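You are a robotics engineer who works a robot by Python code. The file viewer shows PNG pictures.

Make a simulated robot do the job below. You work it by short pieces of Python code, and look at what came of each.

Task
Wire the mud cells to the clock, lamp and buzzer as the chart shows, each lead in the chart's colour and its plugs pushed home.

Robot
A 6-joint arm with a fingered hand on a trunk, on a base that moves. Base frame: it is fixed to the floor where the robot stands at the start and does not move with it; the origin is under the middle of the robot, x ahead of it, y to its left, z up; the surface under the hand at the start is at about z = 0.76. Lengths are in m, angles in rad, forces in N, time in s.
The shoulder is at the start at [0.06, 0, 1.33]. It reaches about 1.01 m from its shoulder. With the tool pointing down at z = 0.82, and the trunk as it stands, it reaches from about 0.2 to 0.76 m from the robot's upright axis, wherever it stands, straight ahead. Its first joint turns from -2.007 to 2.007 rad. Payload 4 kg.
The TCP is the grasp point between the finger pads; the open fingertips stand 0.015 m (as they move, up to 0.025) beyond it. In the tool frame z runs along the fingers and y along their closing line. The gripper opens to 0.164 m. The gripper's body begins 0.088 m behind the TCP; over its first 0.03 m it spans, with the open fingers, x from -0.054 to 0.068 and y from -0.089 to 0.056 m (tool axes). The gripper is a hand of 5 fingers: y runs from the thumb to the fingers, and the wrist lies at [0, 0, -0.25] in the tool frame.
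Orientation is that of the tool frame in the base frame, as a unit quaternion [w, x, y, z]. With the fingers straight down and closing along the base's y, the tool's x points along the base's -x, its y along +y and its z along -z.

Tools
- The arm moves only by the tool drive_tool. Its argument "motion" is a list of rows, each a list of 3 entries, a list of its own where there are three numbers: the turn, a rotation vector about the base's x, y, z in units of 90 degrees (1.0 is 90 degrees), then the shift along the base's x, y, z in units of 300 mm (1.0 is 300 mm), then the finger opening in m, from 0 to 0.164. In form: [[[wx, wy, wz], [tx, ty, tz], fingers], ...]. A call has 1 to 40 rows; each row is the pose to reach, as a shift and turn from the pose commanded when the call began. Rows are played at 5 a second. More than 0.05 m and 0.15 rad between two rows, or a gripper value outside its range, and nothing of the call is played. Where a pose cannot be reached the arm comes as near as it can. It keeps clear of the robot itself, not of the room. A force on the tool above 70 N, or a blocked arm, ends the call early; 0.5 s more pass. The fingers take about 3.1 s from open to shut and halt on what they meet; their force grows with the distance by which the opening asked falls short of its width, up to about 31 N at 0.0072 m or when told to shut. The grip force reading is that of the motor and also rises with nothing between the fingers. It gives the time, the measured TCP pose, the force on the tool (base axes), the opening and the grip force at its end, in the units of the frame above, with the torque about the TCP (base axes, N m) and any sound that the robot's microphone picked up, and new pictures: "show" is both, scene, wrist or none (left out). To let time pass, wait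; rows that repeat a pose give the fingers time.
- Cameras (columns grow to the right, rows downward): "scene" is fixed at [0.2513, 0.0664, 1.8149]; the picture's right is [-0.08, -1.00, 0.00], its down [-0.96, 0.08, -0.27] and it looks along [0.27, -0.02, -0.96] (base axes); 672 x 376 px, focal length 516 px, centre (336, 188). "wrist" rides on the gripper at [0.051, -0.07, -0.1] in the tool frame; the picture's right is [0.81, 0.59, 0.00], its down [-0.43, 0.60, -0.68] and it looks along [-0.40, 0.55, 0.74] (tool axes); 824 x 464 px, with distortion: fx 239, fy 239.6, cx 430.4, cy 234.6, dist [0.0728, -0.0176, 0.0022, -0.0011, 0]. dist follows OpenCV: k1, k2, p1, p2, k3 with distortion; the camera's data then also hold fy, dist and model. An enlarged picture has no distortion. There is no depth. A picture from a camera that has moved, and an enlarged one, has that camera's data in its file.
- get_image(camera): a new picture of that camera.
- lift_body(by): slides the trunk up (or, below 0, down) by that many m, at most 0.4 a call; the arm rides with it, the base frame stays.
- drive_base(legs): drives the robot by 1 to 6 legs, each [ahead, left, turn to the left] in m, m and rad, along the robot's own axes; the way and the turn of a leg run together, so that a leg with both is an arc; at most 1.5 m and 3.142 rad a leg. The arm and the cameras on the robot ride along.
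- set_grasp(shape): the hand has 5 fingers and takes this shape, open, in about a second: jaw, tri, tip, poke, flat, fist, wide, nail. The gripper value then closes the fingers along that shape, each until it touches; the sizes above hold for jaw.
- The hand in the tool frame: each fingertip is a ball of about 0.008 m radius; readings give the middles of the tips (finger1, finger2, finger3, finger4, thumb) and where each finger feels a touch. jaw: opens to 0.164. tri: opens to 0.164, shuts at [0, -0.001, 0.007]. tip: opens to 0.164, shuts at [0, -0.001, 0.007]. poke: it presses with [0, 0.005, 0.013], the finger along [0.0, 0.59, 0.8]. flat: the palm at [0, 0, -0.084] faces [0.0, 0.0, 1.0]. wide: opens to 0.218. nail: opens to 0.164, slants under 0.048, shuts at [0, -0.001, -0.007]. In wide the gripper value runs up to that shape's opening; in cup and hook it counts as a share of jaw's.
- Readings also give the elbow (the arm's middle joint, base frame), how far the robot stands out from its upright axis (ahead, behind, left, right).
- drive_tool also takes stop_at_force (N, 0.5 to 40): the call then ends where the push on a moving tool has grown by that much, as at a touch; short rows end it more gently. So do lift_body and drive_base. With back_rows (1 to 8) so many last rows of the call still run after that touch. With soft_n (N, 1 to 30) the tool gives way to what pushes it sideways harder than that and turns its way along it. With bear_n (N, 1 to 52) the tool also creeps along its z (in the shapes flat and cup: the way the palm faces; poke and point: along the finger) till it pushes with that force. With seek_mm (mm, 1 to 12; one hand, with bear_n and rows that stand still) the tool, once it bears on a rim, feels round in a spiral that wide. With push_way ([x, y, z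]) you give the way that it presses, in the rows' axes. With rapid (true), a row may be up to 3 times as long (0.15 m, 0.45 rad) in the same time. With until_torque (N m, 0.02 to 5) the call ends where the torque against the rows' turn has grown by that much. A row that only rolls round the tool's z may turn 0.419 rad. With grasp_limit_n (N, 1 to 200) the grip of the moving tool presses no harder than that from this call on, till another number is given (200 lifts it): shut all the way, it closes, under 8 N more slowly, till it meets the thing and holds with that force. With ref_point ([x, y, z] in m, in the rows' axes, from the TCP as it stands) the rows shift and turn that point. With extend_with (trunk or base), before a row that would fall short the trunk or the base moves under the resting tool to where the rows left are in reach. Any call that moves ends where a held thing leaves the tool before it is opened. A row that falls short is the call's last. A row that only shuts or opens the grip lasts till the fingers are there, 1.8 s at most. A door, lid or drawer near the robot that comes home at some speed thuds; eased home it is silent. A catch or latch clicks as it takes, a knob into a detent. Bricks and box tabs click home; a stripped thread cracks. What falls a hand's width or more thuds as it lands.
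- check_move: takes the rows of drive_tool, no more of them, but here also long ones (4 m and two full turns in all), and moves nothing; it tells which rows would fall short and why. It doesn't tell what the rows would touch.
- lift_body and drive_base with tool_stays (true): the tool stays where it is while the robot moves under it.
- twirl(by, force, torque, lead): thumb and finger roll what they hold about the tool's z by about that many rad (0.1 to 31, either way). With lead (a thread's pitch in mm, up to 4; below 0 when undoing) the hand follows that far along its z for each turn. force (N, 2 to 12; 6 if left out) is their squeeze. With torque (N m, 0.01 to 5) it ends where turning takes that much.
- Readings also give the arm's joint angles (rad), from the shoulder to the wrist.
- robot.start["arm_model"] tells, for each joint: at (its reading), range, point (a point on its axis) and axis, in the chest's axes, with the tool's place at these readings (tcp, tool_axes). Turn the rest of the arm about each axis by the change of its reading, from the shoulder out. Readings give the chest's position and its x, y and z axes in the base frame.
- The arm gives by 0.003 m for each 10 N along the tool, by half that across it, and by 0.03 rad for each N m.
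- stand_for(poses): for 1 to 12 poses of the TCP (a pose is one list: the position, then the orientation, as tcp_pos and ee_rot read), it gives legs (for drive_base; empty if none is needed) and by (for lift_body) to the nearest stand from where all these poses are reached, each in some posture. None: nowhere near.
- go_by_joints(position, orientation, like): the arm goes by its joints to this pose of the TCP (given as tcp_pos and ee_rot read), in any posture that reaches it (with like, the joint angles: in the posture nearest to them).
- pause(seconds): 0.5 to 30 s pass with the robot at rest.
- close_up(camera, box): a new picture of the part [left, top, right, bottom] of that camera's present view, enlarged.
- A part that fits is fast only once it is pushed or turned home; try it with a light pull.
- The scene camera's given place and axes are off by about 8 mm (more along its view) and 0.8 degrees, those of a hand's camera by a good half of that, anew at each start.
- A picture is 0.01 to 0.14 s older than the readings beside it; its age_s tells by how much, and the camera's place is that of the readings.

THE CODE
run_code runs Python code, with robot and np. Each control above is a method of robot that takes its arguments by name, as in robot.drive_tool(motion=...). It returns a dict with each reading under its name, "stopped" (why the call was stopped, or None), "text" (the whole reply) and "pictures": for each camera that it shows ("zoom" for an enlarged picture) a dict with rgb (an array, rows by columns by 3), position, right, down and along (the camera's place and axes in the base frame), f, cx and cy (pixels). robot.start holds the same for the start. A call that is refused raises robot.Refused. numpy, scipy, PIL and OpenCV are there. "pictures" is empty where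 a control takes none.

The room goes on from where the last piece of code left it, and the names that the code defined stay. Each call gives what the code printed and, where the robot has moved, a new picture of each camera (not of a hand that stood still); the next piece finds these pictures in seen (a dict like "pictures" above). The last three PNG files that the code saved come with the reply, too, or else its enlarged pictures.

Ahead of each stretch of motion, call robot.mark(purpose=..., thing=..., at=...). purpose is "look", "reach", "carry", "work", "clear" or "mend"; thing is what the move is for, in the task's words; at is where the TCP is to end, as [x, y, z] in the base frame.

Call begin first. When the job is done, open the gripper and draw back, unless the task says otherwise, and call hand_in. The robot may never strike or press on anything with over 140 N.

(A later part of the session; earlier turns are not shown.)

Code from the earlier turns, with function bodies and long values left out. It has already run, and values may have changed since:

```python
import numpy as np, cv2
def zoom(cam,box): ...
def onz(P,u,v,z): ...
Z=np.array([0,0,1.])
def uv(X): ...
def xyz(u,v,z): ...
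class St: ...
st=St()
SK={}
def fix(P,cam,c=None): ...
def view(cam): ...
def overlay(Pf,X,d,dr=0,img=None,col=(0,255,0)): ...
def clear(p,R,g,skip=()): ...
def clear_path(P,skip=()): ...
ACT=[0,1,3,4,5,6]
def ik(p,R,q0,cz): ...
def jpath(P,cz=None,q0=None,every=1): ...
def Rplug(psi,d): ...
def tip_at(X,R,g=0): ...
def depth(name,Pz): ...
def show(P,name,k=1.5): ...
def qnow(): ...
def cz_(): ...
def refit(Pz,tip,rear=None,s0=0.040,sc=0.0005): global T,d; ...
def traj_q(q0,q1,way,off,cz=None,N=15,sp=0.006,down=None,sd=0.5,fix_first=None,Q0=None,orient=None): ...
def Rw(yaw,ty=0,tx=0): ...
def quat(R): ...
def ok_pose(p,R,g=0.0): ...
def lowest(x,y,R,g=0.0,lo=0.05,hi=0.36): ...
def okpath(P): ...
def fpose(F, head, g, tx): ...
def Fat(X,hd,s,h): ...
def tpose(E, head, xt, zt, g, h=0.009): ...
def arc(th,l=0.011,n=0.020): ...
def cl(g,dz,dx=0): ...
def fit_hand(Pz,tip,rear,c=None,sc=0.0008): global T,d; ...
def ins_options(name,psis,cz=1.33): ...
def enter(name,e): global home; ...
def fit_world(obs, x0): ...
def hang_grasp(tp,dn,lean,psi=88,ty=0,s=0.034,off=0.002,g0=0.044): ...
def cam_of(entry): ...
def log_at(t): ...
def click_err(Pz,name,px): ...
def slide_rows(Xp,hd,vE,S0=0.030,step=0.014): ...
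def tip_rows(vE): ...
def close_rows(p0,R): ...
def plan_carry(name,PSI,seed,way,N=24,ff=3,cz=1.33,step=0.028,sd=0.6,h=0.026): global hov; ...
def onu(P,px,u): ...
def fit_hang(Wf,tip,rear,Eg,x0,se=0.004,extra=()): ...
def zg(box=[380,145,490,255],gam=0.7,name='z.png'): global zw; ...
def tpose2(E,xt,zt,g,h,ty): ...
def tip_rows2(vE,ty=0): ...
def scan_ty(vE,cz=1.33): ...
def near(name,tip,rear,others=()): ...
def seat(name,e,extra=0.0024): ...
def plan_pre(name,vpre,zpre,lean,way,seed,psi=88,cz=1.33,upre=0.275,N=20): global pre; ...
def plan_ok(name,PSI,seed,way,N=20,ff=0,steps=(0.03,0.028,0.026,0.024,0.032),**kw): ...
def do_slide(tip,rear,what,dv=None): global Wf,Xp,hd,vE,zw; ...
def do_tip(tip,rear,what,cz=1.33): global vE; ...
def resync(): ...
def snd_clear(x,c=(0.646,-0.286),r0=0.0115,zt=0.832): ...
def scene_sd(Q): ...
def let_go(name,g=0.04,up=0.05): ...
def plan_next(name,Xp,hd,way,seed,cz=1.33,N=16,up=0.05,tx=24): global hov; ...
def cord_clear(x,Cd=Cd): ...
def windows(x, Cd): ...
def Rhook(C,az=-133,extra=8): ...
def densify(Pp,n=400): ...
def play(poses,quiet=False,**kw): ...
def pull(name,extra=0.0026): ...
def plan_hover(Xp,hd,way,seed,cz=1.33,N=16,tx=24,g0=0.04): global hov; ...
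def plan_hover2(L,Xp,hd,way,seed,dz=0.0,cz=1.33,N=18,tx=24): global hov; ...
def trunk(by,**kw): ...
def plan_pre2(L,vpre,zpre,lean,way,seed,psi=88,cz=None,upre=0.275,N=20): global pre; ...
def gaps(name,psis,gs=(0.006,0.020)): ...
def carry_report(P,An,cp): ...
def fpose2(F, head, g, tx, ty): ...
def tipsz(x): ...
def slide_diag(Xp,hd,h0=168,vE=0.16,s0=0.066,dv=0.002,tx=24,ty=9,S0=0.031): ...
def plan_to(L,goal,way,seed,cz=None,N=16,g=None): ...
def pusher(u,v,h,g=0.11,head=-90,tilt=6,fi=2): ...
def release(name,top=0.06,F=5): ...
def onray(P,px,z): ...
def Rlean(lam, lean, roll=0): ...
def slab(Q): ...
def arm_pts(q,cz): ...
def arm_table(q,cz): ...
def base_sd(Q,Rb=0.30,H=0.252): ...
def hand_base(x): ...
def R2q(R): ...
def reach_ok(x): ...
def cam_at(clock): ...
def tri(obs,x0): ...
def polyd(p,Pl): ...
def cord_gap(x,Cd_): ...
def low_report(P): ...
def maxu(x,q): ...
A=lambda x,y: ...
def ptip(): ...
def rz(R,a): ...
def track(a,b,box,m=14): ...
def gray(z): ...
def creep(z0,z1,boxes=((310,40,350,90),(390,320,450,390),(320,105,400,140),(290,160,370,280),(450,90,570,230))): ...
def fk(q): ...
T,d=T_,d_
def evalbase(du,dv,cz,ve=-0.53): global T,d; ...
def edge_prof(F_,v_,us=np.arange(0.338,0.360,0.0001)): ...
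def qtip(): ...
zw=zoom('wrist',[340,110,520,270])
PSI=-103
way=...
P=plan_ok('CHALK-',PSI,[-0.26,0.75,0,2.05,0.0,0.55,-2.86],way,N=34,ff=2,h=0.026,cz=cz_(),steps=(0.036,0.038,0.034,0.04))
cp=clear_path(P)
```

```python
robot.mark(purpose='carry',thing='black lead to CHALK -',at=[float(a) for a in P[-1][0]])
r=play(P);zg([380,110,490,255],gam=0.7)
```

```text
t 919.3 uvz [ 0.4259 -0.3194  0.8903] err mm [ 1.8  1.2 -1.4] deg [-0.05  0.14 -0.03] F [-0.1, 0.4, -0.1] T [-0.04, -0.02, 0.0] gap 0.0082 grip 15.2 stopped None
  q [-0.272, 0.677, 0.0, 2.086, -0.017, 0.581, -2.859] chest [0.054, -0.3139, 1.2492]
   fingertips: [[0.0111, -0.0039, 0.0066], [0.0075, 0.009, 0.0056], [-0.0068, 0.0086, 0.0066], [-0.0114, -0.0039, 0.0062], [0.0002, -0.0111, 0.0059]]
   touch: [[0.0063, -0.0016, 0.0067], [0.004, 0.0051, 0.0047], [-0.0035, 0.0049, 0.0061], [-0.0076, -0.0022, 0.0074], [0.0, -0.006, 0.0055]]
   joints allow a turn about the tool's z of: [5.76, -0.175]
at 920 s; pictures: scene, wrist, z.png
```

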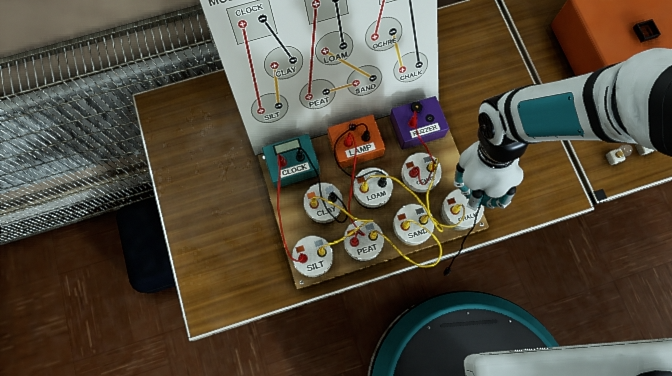

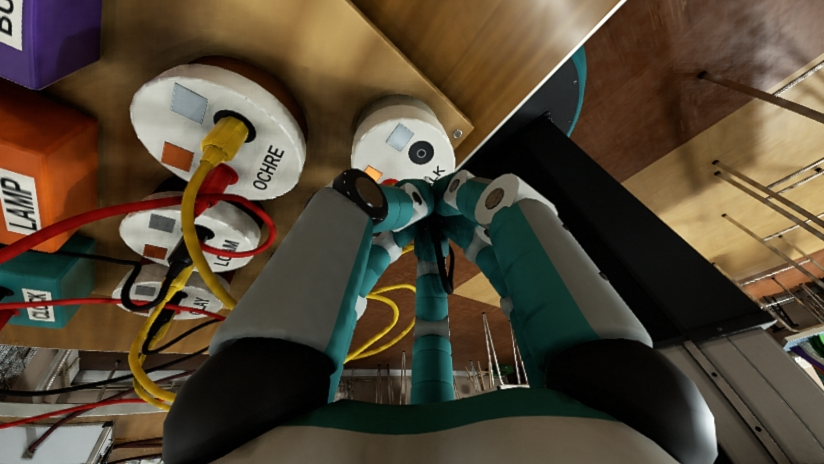

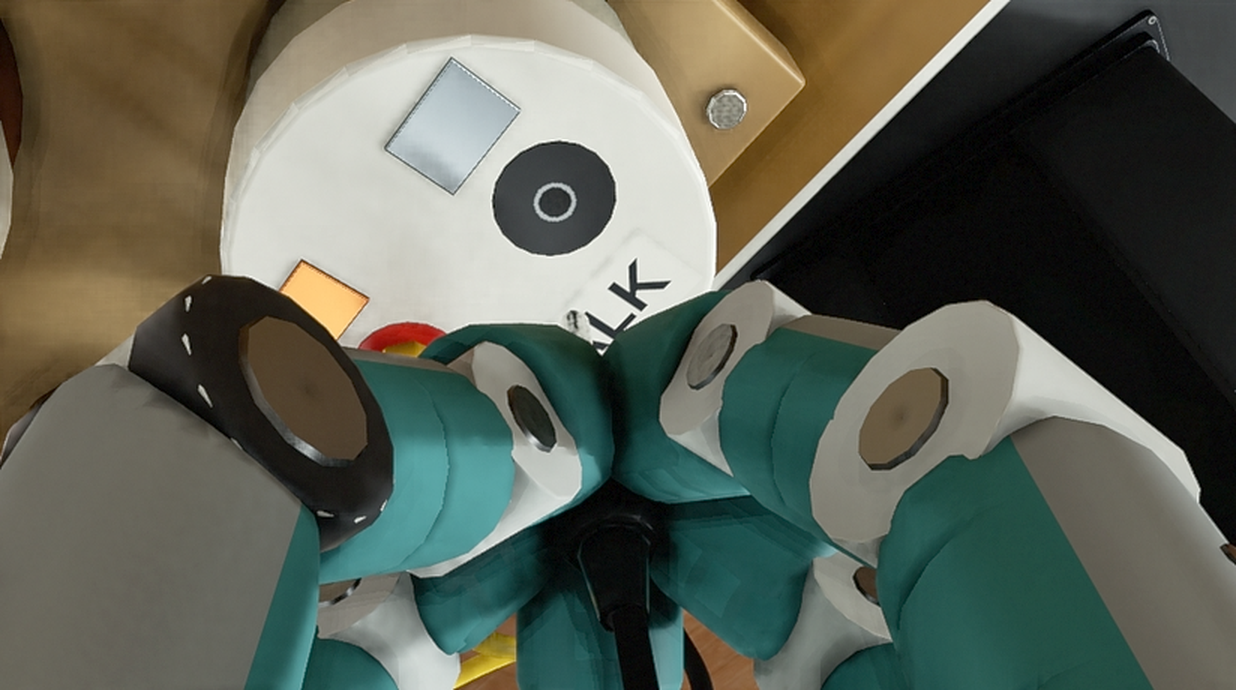

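```python
zg([395,160,470,255],gam=0.5)
```

```text
at 920 s; pictures: z.png
```

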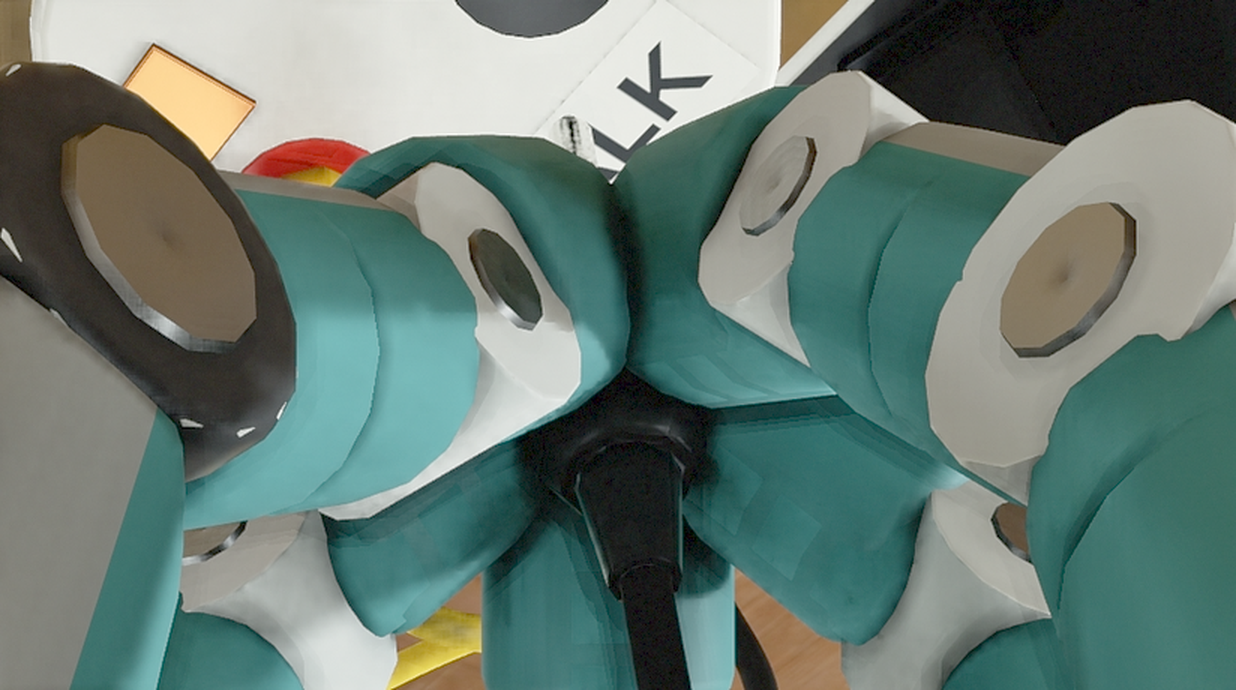

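```python
near('CHALK-',(568,118),(645,580))
```

```text
T [-0.0006 -0.0053  0.0427] d [-0.023 -0.152  0.988] tilt 8.8 sd [0.0004 0.0004 0.0009 0.0076 0.0098] cost 0.2
 s of fingers [0.0362, 0.039, 0.0377, 0.0361, 0.0355] world dir [-0.05 -0.03 -1.  ]
CHALK- d(uv) mm [ 0.9 -1.8] R 9.33 q 1.0 | 
tip - socket mm [-1.47  1.75 24.05] seen dir [-0.0408 -0.0409 -0.9983]
(0.0164, 'plugCHALK+', 'f4.0')
t 921.1 uvz [ 0.423  -0.3241  0.8722] err mm [ 0.3 -0.6 -0.6] deg [-0.29  0.04  0.4 ] F [-0.2, 0.6, -0.5] T [0.02, -0.03, 0.01] gap 0.0082 grip 15.1 stopped None
  q [-0.246, 0.703, 0.0, 2.117, 0.021, 0.476, -2.92] chest [0.0539, -0.3142, 1.2492]
   fingertips: [[0.0111, -0.0039, 0.0066], [0.0075, 0.009, 0.0056], [-0.0068, 0.0086, 0.0066], [-0.0114, -0.0039, 0.0062], [0.0002, -0.0111, 0.0059]]
   touch: [[0.0058, -0.0019, 0.0071], [0.0046, 0.0045, 0.0045], [-0.0036, 0.0051, 0.0057], [-0.0072, -0.0022, 0.0075], [0.0003, -0.0059, 0.0063]]
   joints allow a turn about the tool's z of: [5.934, 0.0]
at 921 s; pictures: scene, wrist, z.png
```

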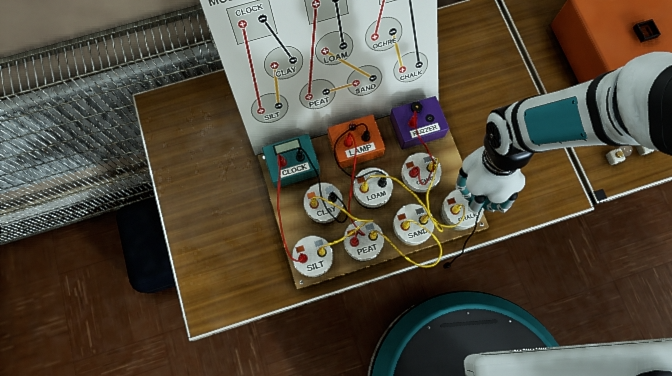

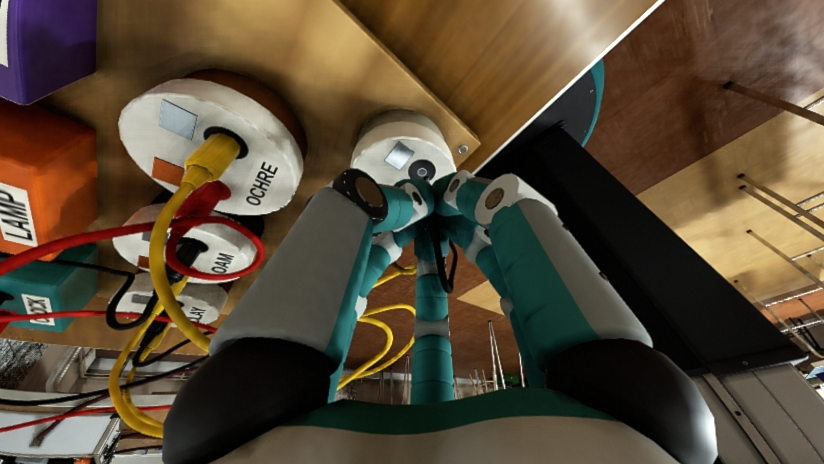

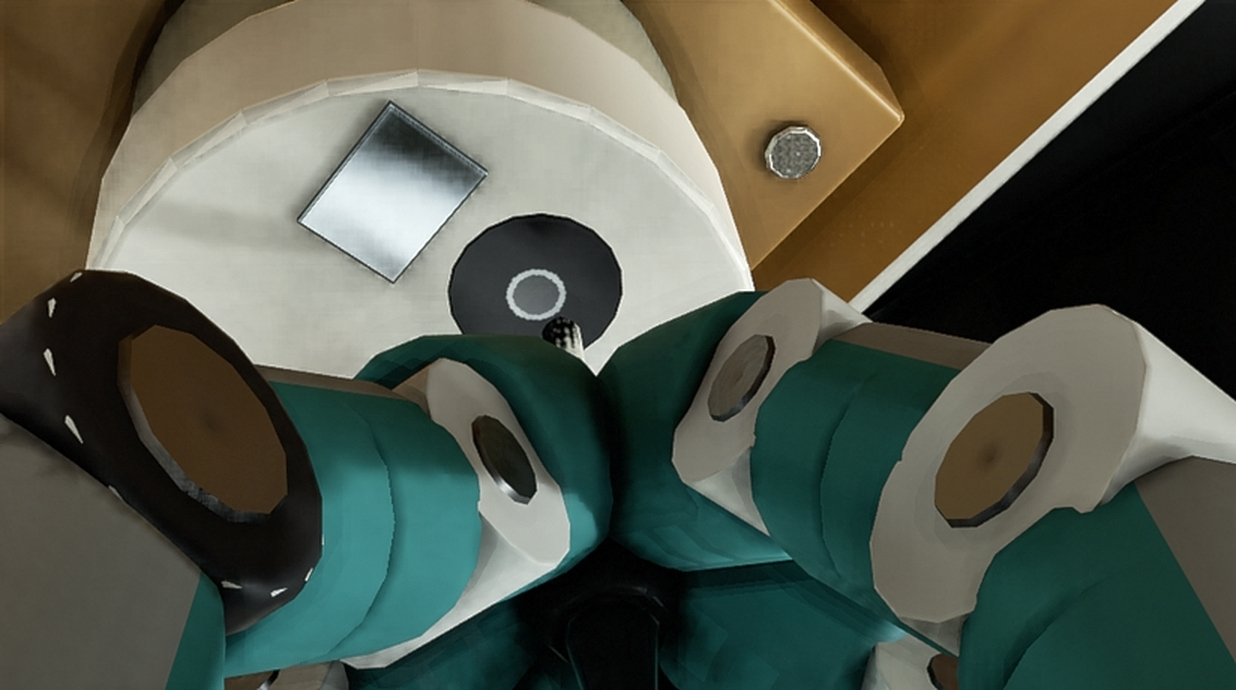

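```python
refit(zw,A(559,319),s0=0.037)
e=click_err(zw,'CHALK-',A(536,294))
ok=seat('CHALK-',e,0.0022);print(ok);zg([380,110,490,235],gam=0.8)
```

```text
T [-0.0005 -0.0053  0.0427] d [-0.022 -0.15   0.988] tilt 8.7 moved mm [0. 0. 0.] cost 0.0
tip - socket mm [ 0.47 -2.5   7.47] socket vs map [-1.6 -1.5  0. ]
t 923.5 uvz [ 0.4239 -0.3213  0.8548] err mm [ 1.  -0.1 -0. ] deg [-0.47  0.04  0.25] F [1.7, -0.4, -0.2] T [-0.02, -0.03, 0.01] gap 0.0082 grip 14.7 stopped stopped in row 7: the force on the tool changed by as much as was asked; the commanded pose now lies on the row's line, as far along as the tool got
  q [-0.255, 0.752, 0.0, 2.101, 0.021, 0.442, -2.913] chest [0.054, -0.314, 1.2491]
   fingertips: [[0.0111, -0.0039, 0.0066], [0.0075, 0.009, 0.0056], [-0.0068, 0.0086, 0.0066], [-0.0114, -0.0039, 0.0062], [0.0002, -0.0111, 0.0059]]
   touch: [[0.0067, -0.0021, 0.0071], [0.0043, 0.0053, 0.0054], [-0.004, 0.0041, 0.0056], [-0.0066, -0.0025, 0.0073], [-0.0006, -0.0067, 0.0055]]
   joints allow a turn about the tool's z of: [5.934, 0.0]
   stopped in row 7: the force on the tool changed by as much as was asked; the commanded pose now lies on the row's line, as far along as the tool got
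left to home mm 7.5
t 925.0 uvz [ 0.4247 -0.3212  0.8474] err mm [2.2 0.3 5.7] deg [-0.39 -0.04  0.24] F [1.6, -2.2, 16.7] T [-0.1, 0.0, 0.05] gap 0.008 grip 21.8 stopped None
  q [-0.255, 0.775, 0.0, 2.087, 0.021, 0.431, -2.913] chest [0.0525, -0.316, 1.2484]
   fingertips: [[0.0101, -0.003, 0.0063], [0.0075, 0.009, 0.0056], [-0.0068, 0.0086, 0.0066], [-0.0101, -0.0029, 0.0061], [-0.0005, -0.0102, 0.0053]]
   touch: [[0.0058, -0.0015, 0.0071], [0.0039, 0.0065, 0.0042], [-0.0045, 0.0062, 0.0064], [-0.0062, -0.0019, 0.0065], [0.0002, -0.0051, 0.0061]]
   joints allow a turn about the tool's z of: [5.934, 0.0]
   heard: snap
snap True
tip - socket (model) mm [  0.2   0.3 -18.4]
pull force [1.9, -1.3, -1.6]
tip - socket (model) mm [  0.3   0.3 -16.1]
True
at 926 s; pictures: scene, wrist, z.png
```

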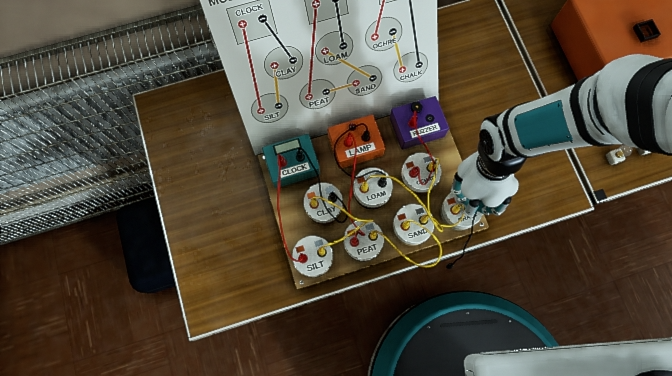

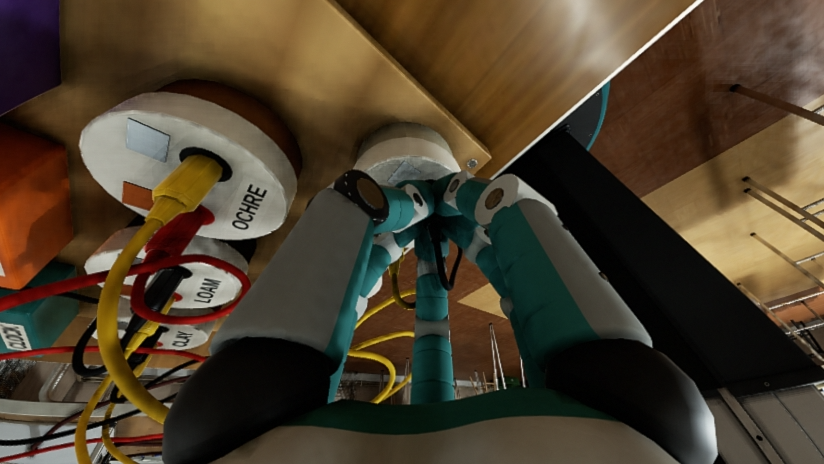

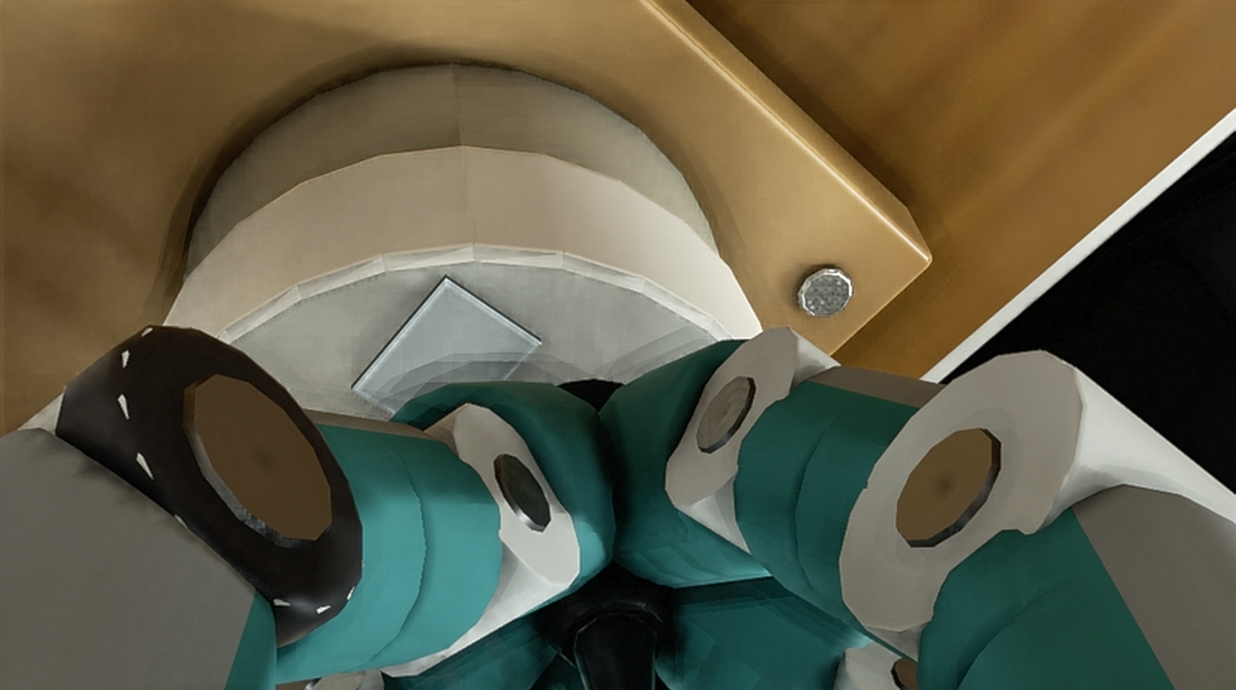

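```python
x=(st.p+0.0008*Z,st.R.copy(),0.0);r=play([x,x]);depth('CHALK-',view('wrist'))
```

```text
t 926.1 uvz [ 0.4248 -0.3208  0.8493] err mm [ 1.6  1.  -0.7] deg [-0.31  0.04  0.24] F [2.3, 0.2, -5.0] T [-0.01, -0.06, 0.03] gap 0.0079 grip 22.4 stopped None
  q [-0.255, 0.768, 0.0, 2.094, 0.023, 0.431, -2.916] chest [0.0541, -0.3153, 1.2473]
   fingertips: [[0.0095, -0.004, 0.0068], [0.0075, 0.009, 0.0056], [-0.0068, 0.0086, 0.0066], [-0.0096, -0.0043, 0.0056], [-0.0004, -0.0095, 0.0055]]
   touch: [[0.0051, -0.0009, 0.0065], [0.0035, 0.0055, 0.0047], [-0.004, 0.0063, 0.0056], [-0.0054, -0.0016, 0.0071], [0.0003, -0.0047, 0.0057]]
   joints allow a turn about the tool's z of: [5.934, 0.0]
tip - socket (model) mm [  0.2   0.2 -16. ]
at 926 s; pictures: scene, wrist
```

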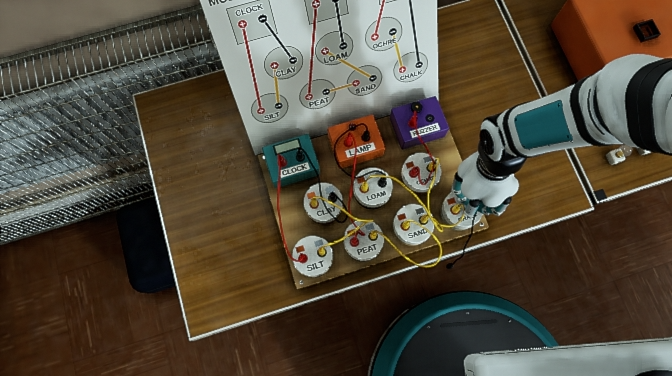

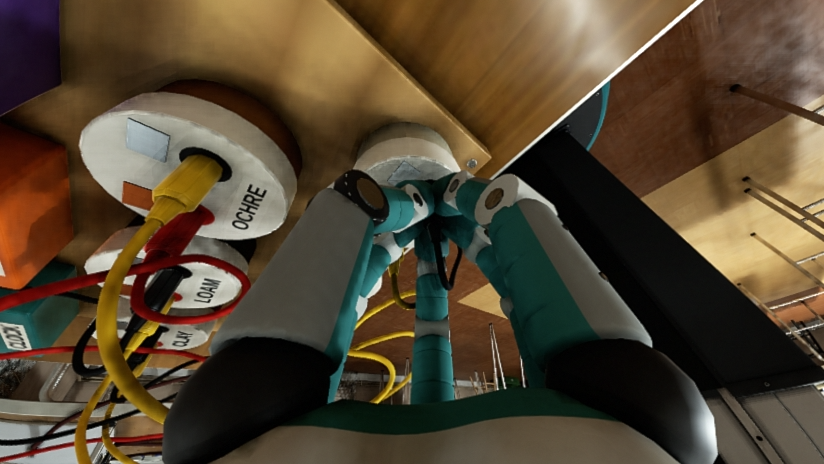

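```python
r=release('CHALK-',top=0.085)
w=view('wrist');show(w,'w.png',1.5);zs=zoom('scene',[400,170,540,290]);show(np.clip((zs['rgb']/255.)**0.7*255,0,255).astype(np.uint8),'s.png',1.5)
```

```text
[(0.0025, 'plugCHALK-', 'f4.0'), (0.0046, 'plugCHALK-', 'f4.0'), (0.0095, 'plugCHALK+', 'f4.0'), (0.0287, 'plugCHALK+', 'f4.0'), (0.0568, 'plugCHALK-', 'f5.0')]
t 932.8 uvz [ 0.4235 -0.3235  0.9401] err mm [ 0.2 -2.1  0.1] deg [-0.39  0.12  0.24] F [0.2, 0.1, 1.0] T [0.01, -0.06, -0.01] gap 0.0344 grip 0.1 stopped None
  q [-0.248, 0.525, 0.0, 2.162, 0.016, 0.607, -2.915] chest [0.053, -0.3151, 1.2483]
   fingertips: [[0.0233, -0.0073, 0.0069], [0.0147, 0.0193, 0.0066], [-0.015, 0.0198, 0.006], [-0.0229, -0.0079, 0.0061], [0.0001, -0.0248, 0.0057]]
   joints allow a turn about the tool's z of: [5.934, 0.0]
at 933 s; pictures: scene, wrist, w.png, s.png
```

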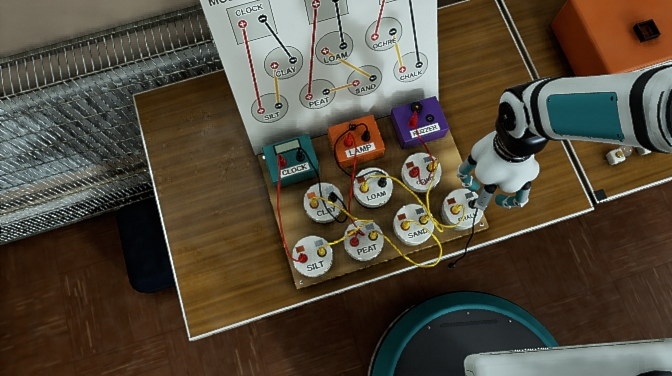

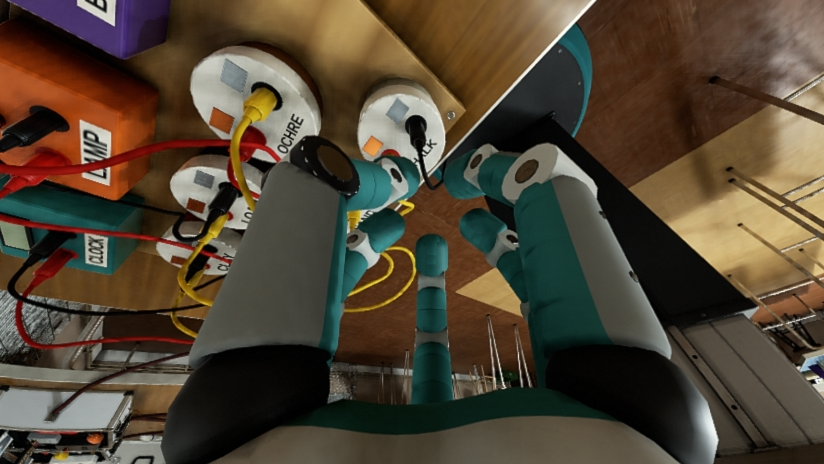

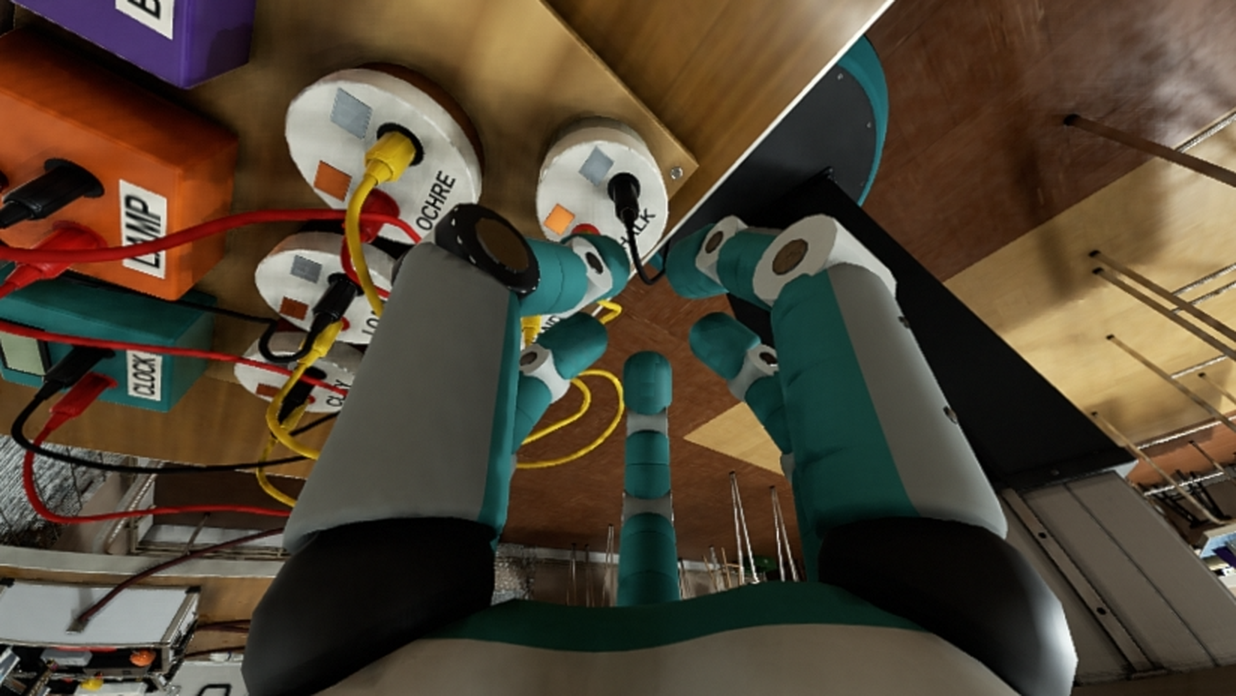

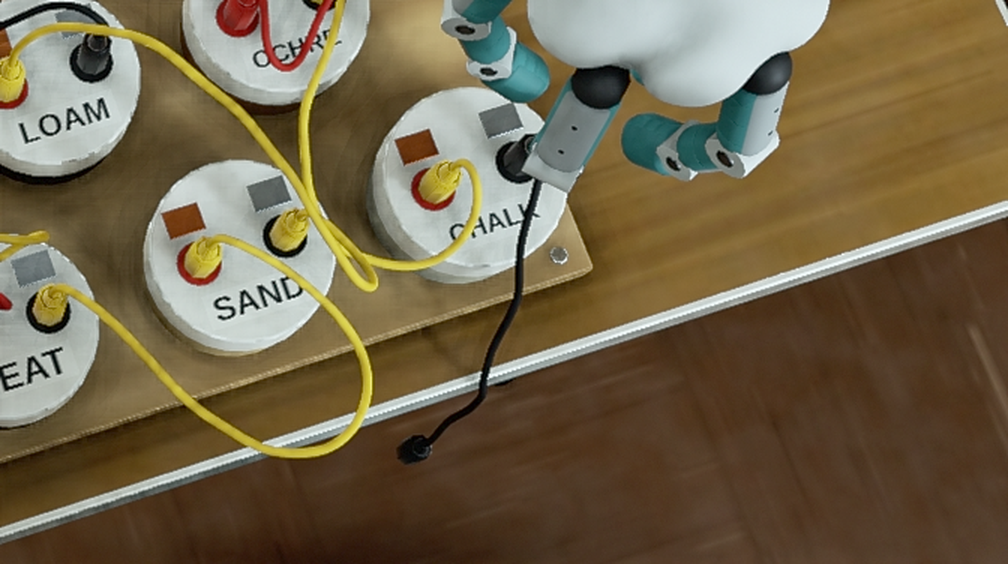

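```python
Sf=fix(zs,'scene')
for z_ in (0.60,0.62,0.64): print(z_,uv(onz(Sf,*A(414,449),z_)).round(3))
print('edge crossing',uv(onz(Sf,*A(485,378),0.763)).round(3))
LP=np.array([onz(Sf,*A(*px),z_) for px,z_ in (((215,240),0.875),((300,280),0.90),((362,370),0.90),((345,438),0.89),((290,453),0.885),((200,410),0.89),((70,290),0.88))]);print(uv(LP).round(3))
vh=-0.305
P=plan_pre2([],vh,0.645,26,[xyz(0.39,-0.33,0.967),xyz(0.31,-0.335,0.95),xyz(0.25,-0.33,0.87),xyz(0.24,-0.315,0.77)],[-0.2,1.6,0,2.2,0.05,-1.15,0.1],N=24,upre=0.265)
cp=clear_path(P);jpath(P,every=4)
CDx=np.array([xyz(0.422,-0.321,0.86),xyz(0.415,-0.32,0.885),xyz(0.39,-0.315,0.885),xyz(0.36,-0.308,0.83),xyz(0.342,-0.30,0.76),xyz(0.33,-0.30,0.67),xyz(0.328,-0.305,0.60)])
q=qnow()
for i,x in enumerate(P):
    q=ik(x[0],x[1],q,cz_())[0];A_=arm_pts(q,cz_());ga=(np.linalg.norm(A_[:,None,:3]-LP[None],axis=2).min(1)-A_[:,3]).min()
    print(i,uv(x[0]).round(3),cp[i][:3],cord_gap(x,CDx),'loop',cord_gap(x,LP),'arm-loop %.3f'%ga)
```

```text
0.6 [ 0.336 -0.292  0.6  ]
0.62 [ 0.335 -0.287  0.62 ]
0.64 [ 0.334 -0.282  0.64 ]
edge crossing [ 0.346 -0.291  0.763]
[[ 0.421 -0.178  0.875]
 [ 0.392 -0.199  0.9  ]
 [ 0.353 -0.209  0.9  ]
 [ 0.331 -0.196  0.89 ]
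 [ 0.333 -0.175  0.885]
 [ 0.358 -0.147  0.89 ]
 [ 0.418 -0.117  0.88 ]]
pre q [-0.5   1.58  0.    2.27  0.14 -1.15  0.22]
min clearance (0.0357, 'table', 'f3.2', 20) of 26 rows
0 [-0.24  0.5   2.18  0.03  0.62 -2.86] dq 0.06 e 0.0001 margin 0.14 elbow [ 0.24 -0.33  1.54] wrist [ 0.46 -0.33  1.19]
4 [-0.21  0.41  2.3   0.02  0.69 -2.37] dq 0.12 e 0.0000 margin 0.26 elbow [ 0.22 -0.33  1.56] wrist [ 0.42 -0.34  1.21]
8 [-0.21  0.46  2.4   0.02  0.65 -1.87] dq 0.13 e 0.0000 margin 0.17 elbow [ 0.23 -0.34  1.55] wrist [ 0.38 -0.34  1.17]
12 [-0.23  0.66  2.44  0.03  0.43 -1.34] dq 0.13 e 0.0000 margin 0.13 elbow [ 0.29 -0.33  1.5 ] wrist [ 0.34 -0.33  1.1 ]
16 [-0.3   0.89  2.45  0.05  0.04 -0.8 ] dq 0.13 e 0.0000 margin 0.12 elbow [ 0.34 -0.31  1.44] wrist [ 0.3  -0.32  1.04]
20 [-0.39  1.17  2.43  0.09 -0.5  -0.3 ] dq 0.15 e 0.0000 margin 0.13 elbow [ 0.37 -0.28  1.35] wrist [ 0.23 -0.3   0.97]
24 [-0.49  1.53  2.3   0.14 -1.08  0.16] dq 0.14 e 0.0000 margin 0.26 elbow [ 0.38 -0.24  1.22] wrist [ 0.16 -0.3   0.89]
25 [-0.5   1.58  2.27  0.14 -1.15  0.22] dq 0.07 e 0.0000 margin 0.26 elbow [ 0.38 -0.24  1.21] wrist [ 0.15 -0.3   0.88]
max dq 0.15 max e 0.0001 min margin 0.12
0 [ 0.418 -0.323  0.948] (0.0631, 'plugCHALK-', 'f5.0') (0.0482, 'f4.0') loop (0.1016, 'f3.0') arm-loop 0.220
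1 [ 0.405 -0.327  0.96 ] (0.0738, 'plugCHALK-', 'f5.0') (0.0558, 'f4.0') loop (0.1059, 'f3.0') arm-loop 0.230
2 [ 0.39  -0.33   0.966] (0.0803, 'plugCHALK-', 'f4.0') (0.06, 'f4.0') loop (0.1072, 'f3.0') arm-loop 0.234
3 [ 0.373 -0.332  0.966] (0.0821, 'plugCHALK-', 'f4.0') (0.059, 'f4.0') loop (0.1054, 'f3.0') arm-loop 0.233
4 [ 0.355 -0.334  0.964] (0.0843, 'plugCHALK-', 'f4.0') (0.0567, 'f4.0') loop (0.1035, 'f3.0') arm-loop 0.229
5 [ 0.337 -0.335  0.959] (0.0888, 'plugCHALK-', 'f4.0') (0.0576, 'f4.0') loop (0.1021, 'f3.0') arm-loop 0.223
6 [ 0.32  -0.335  0.954] (0.0943, 'plugCHALK-', 'f4.0') (0.0619, 'f4.0') loop (0.1005, 'f3.1') arm-loop 0.216
7 [ 0.305 -0.335  0.947] (0.0968, 'plugCHALK-', 'f4.1') (0.0649, 'f4.0') loop (0.0974, 'f3.1') arm-loop 0.207
8 [ 0.291 -0.334  0.937] (0.0965, 'plugCHALK-', 'f4.1') (0.0654, 'f4.1') loop (0.0919, 'f3.1') arm-loop 0.197
9 [ 0.278 -0.333  0.922] (0.095, 'plugCHALK-', 'f4.2') (0.0642, 'f4.2') loop (0.085, 'f3.2') arm-loop 0.184
10 [ 0.266 -0.332  0.906] (0.0963, 'plugCHALK-', 'f4.2') (0.0656, 'f4.2') loop (0.0808, 'f3.2') arm-loop 0.169
11 [ 0.256 -0.331  0.888] (0.1001, 'CHALK', 'f4.1') (0.0709, 'f4.2') loop (0.0809, 'f3.2') arm-loop 0.155
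12 [ 0.25 -0.33  0.87] (0.0896, 'CHALK', 'f3.2') (0.0654, 'f3.2') loop (0.0845, 'f3.2') arm-loop 0.143
13 [ 0.246 -0.328  0.852] (0.0777, 'CHALK', 'f3.2') (0.0559, 'f3.2') loop (0.0896, 'f3.2') arm-loop 0.131
14 [ 0.243 -0.325  0.833] (0.0686, 'CHALK', 'f3.2') (0.0469, 'f3.2') loop (0.0853, 'body') arm-loop 0.119
15 [ 0.241 -0.322  0.813] (0.0633, 'CHALK', 'f3.2') (0.0418, 'f3.2') loop (0.0818, 'body') arm-loop 0.109
16 [ 0.24  -0.319  0.794] (0.06, 'table', 'f3.1') (0.0379, 'f3.2') loop (0.0795, 'body') arm-loop 0.101
17 [ 0.24  -0.316  0.775] (0.0497, 'table', 'f3.1') (0.0353, 'f3.2') loop (0.0782, 'body') arm-loop 0.096
18 [ 0.241 -0.313  0.757] (0.042, 'table', 'f3.2') (0.0343, 'f3.2') loop (0.0789, 'body') arm-loop 0.095
19 [ 0.242 -0.312  0.739] (0.0372, 'table', 'f3.2') (0.0348, 'f3.2') loop (0.0827, 'body') arm-loop 0.095
20 [ 0.244 -0.31   0.722] (0.0357, 'table', 'f3.2') (0.0361, 'f3.2') loop (0.0891, 'body') arm-loop 0.099
21 [ 0.247 -0.309  0.705] (0.0375, 'table', 'f3.2') (0.0389, 'f3.2') loop (0.0983, 'body') arm-loop 0.105
22 [ 0.251 -0.307  0.688] (0.0403, 'table', 'f3.2') (0.0418, 'f3.1') loop (0.1094, 'body') arm-loop 0.115
23 [ 0.256 -0.306  0.672] (0.0431, 'table', 'f3.2') (0.0394, 'f2.0') loop (0.1227, 'body') arm-loop 0.110
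24 [ 0.26  -0.305  0.657] (0.047, 'table', 'f3.2') (0.0331, 'f2.0') loop (0.1383, 'body') arm-loop 0.102
25 [ 0.262 -0.305  0.65 ] (0.0477, 'table', 'f2.2') (0.0302, 'f2.0') loop (0.1468, 'body') arm-loop 0.096
at 933 s; pictures: scene, wrist
```

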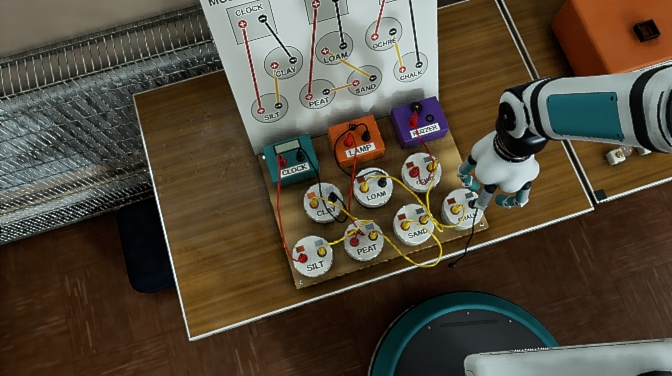

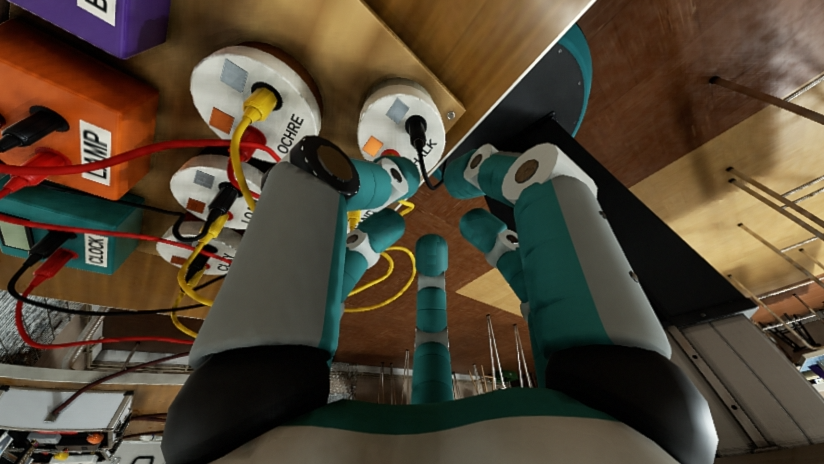

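```python
zs=zoom('scene',[420,240,490,280]);Sf=fix(zs,'scene');show(np.clip((zs['rgb']/255.)**0.45*255,0,255).astype(np.uint8),'s.png',1.5)
vh=-0.291
P=plan_pre2([],vh,0.642,28,[xyz(0.39,-0.33,0.967),xyz(0.31,-0.333,0.95),xyz(0.25,-0.325,0.87),xyz(0.24,-0.305,0.77)],[-0.2,1.6,0,2.2,0.05,-1.15,0.1],N=24,upre=0.272)
cp=clear_path(P);jpath(P,every=0);print(min(cord_gap(x,LP) for x in P))
robot.mark(purpose='reach',thing='black lead, its hanging second plug',at=[float(a) for a in P[-1][0]])
r=play(P)
zw=zoom('wrist',[380,150,520,270]);Wf=fix(zw,'wrist');show(np.clip((zw['rgb']/255.)**0.5*255,0,255).astype(np.uint8),'z.png',1.5)
```

```text
pre q [-0.62  1.59  0.    2.25  0.21 -1.16  0.29]
min clearance (0.0349, 'table', 'f3.2', 20) of 26 rows
max dq 0.15 max e 0.0002 min margin 0.12
(0.0692, 'body')
t 938.4 uvz [ 0.2681 -0.2914  0.6478] err mm [-0.9 -0.7  0.5] deg [ 0.05 -0.21  0.02] F [-0.5, 0.2, 0.7] T [0.01, -0.04, 0.02] gap 0.0541 grip 0.1 stopped None
  q [-0.613, 1.588, 0.0, 2.255, 0.209, -1.166, 0.29] chest [0.0527, -0.3146, 1.2483]
   fingertips: [[0.0328, -0.0099, 0.0068], [0.0209, 0.0292, 0.0068], [-0.021, 0.0288, 0.0074], [-0.0337, -0.0104, 0.0064], [0.0005, -0.0357, 0.0067]]
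   joints allow a turn about the tool's z of: [2.618, -3.142]
at 938 s; pictures: scene, wrist, s.png, z.png
```

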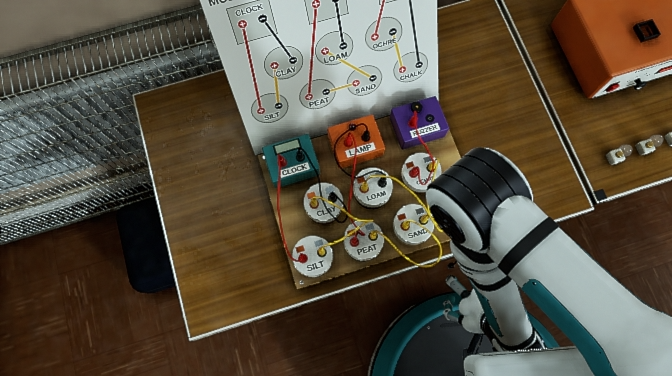

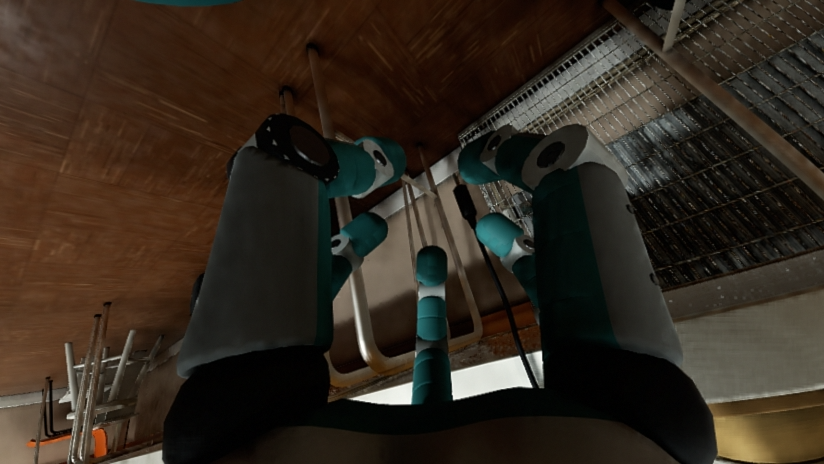

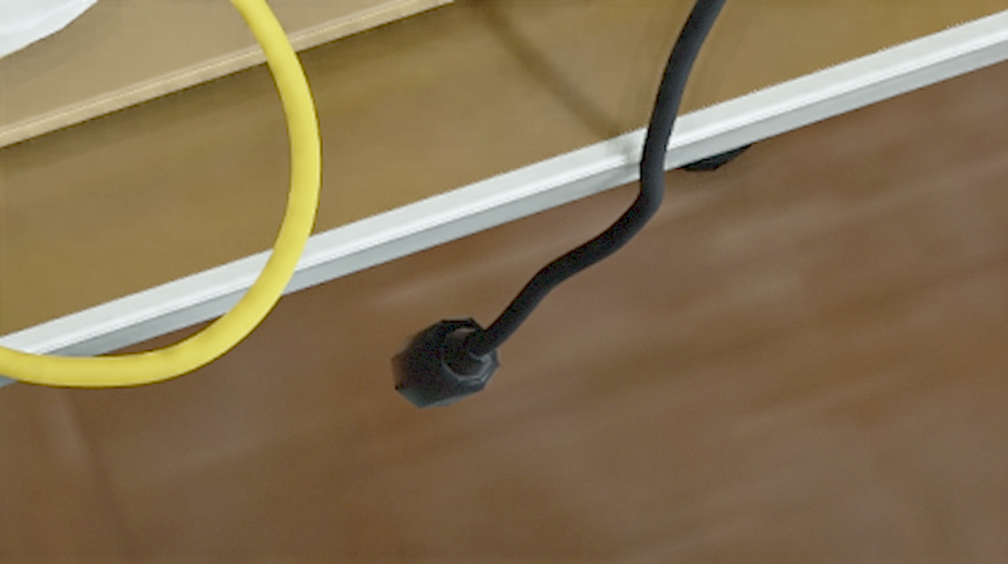

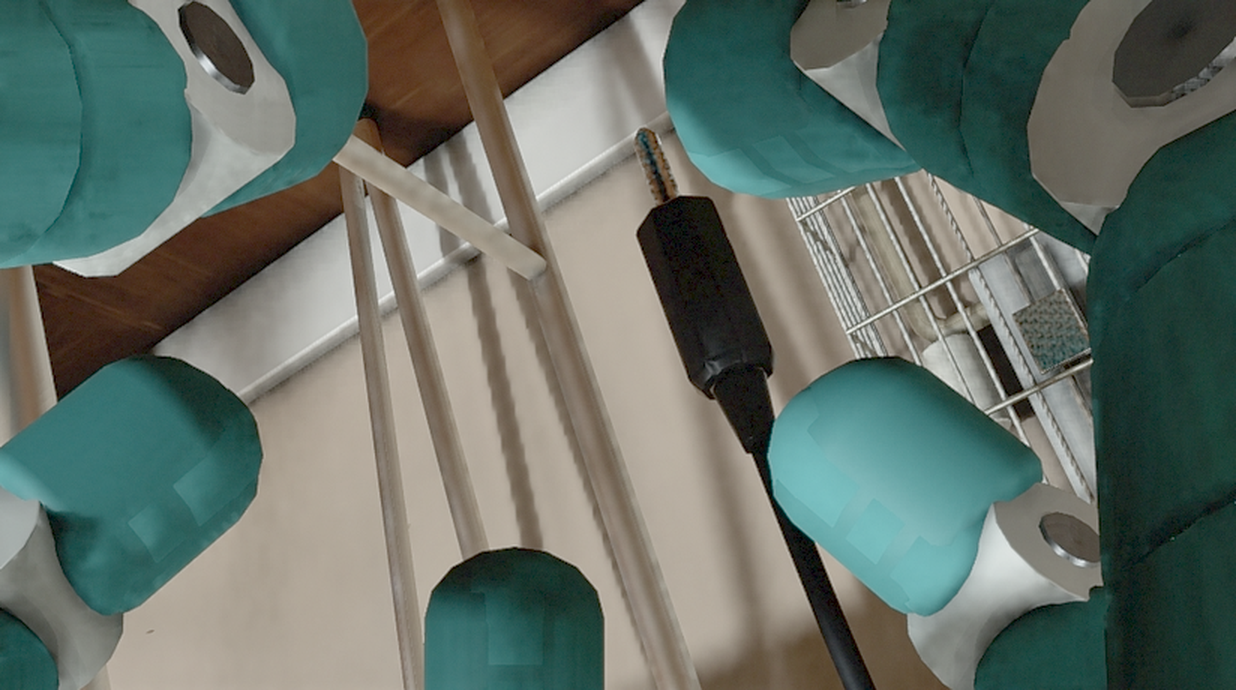

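```python
tp,dn=fit_world([(Wf,0,A(644,129),0.3),(Wf,0.055,A(764,440),0.4),(Sf,0.055,A(474,347),1.5),(Sf,0.018,A(432,368),2.0)],xyz(0.335,-0.29,0.58))
CDx=np.array([tp-0.045*dn,tp-0.055*dn,xyz(0.336,-0.288,0.68),xyz(0.337,-0.291,0.73),xyz(0.343,-0.291,0.762),xyz(0.36,-0.30,0.83)])
for ln,off in ((26,0.0),(29,0.001),(31,0.002)):
    Pg=hang_grasp(tp,dn,ln,psi=90,ty=0,s=0.039,off=off,g0=0.042)
    print(ln,off,'d in tool',(Pg[-1][1].T@dn).round(2),[clear(*x)[0] for x in Pg],[cord_gap(x,CDx)[0] for x in Pg[:-1]],round(min(cord_gap(x,np.array([tp,tp-0.02*dn,tp-0.045*dn]))[0]-0.0047 for x in Pg[:-1]),4),len(Pg));jpath(Pg,every=0)
```

```text
tip [ 0.3367 -0.2877  0.5803] dir [ 0.041  0.006 -0.999] sd [0.001  0.0003 0.0007 0.0173 0.0086] cost 0.4
26 0.0 d in tool [ 0.01 -0.4   0.92] [0.0379, 0.0278, 0.0207, 0.0145, 0.0094, 0.0053, 0.0053] [0.0244, 0.0153, 0.0092, 0.0086, 0.001, -0.005] 0.0108 7
max dq 0.05 max e 0.0001 min margin 0.28
29 0.001 d in tool [ 0.01 -0.45  0.89] [0.0387, 0.0299, 0.0235, 0.0181, 0.0137, 0.0117, 0.0118] [0.0246, 0.0158, 0.0097, 0.0081, 0.0071, 0.0013] 0.0105 7
max dq 0.04 max e 0.0001 min margin 0.26
31 0.002 d in tool [ 0.01 -0.48  0.88] [0.0393, 0.0313, 0.0251, 0.0205, 0.0166, 0.0151, 0.0164] [0.0248, 0.0162, 0.0101, 0.0078, 0.0115, 0.0059] 0.0101 7
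max dq 0.03 max e 0.0001 min margin 0.24
at 938 s; pictures: none, as the robot has not moved
```

```python
Pg=hang_grasp(tp,dn,30.5,psi=90,ty=0,s=0.0385,off=0.001,g0=0.042);assert okpath(Pg)
robot.mark(purpose='reach',thing='black lead, its hanging second plug',at=[float(a) for a in Pg[-1][0]])
r=play(Pg[:-1])
zw=zoom('wrist',[340,110,520,270]);Wf=fix(zw,'wrist');im=overlay(Wf,tp,dn);show(np.clip((np.array(im)/255.)**0.5*255,0,255).astype(np.uint8),'o.png',1.5)
```

```text
t 940.0 uvz [ 0.33   -0.2897  0.6243] err mm [-0.6 -1.9  0.3] deg [-0.14  0.2   0.15] F [-0.5, -0.4, -0.5] T [0.03, 0.03, 0.0] gap 0.0417 grip 0.2 stopped None
  q [-0.487, 1.587, 0.0, 2.115, 0.147, -1.08, 0.152] chest [0.0529, -0.3147, 1.2483]
   fingertips: [[0.0251, -0.0075, 0.0057], [0.0158, 0.0222, 0.0059], [-0.0155, 0.0217, 0.0054], [-0.0259, -0.0081, 0.0053], [-0.0009, -0.0284, 0.0064]]
   joints allow a turn about the tool's z of: [2.793, -3.142]
at 940 s; pictures: scene, wrist, o.png
```

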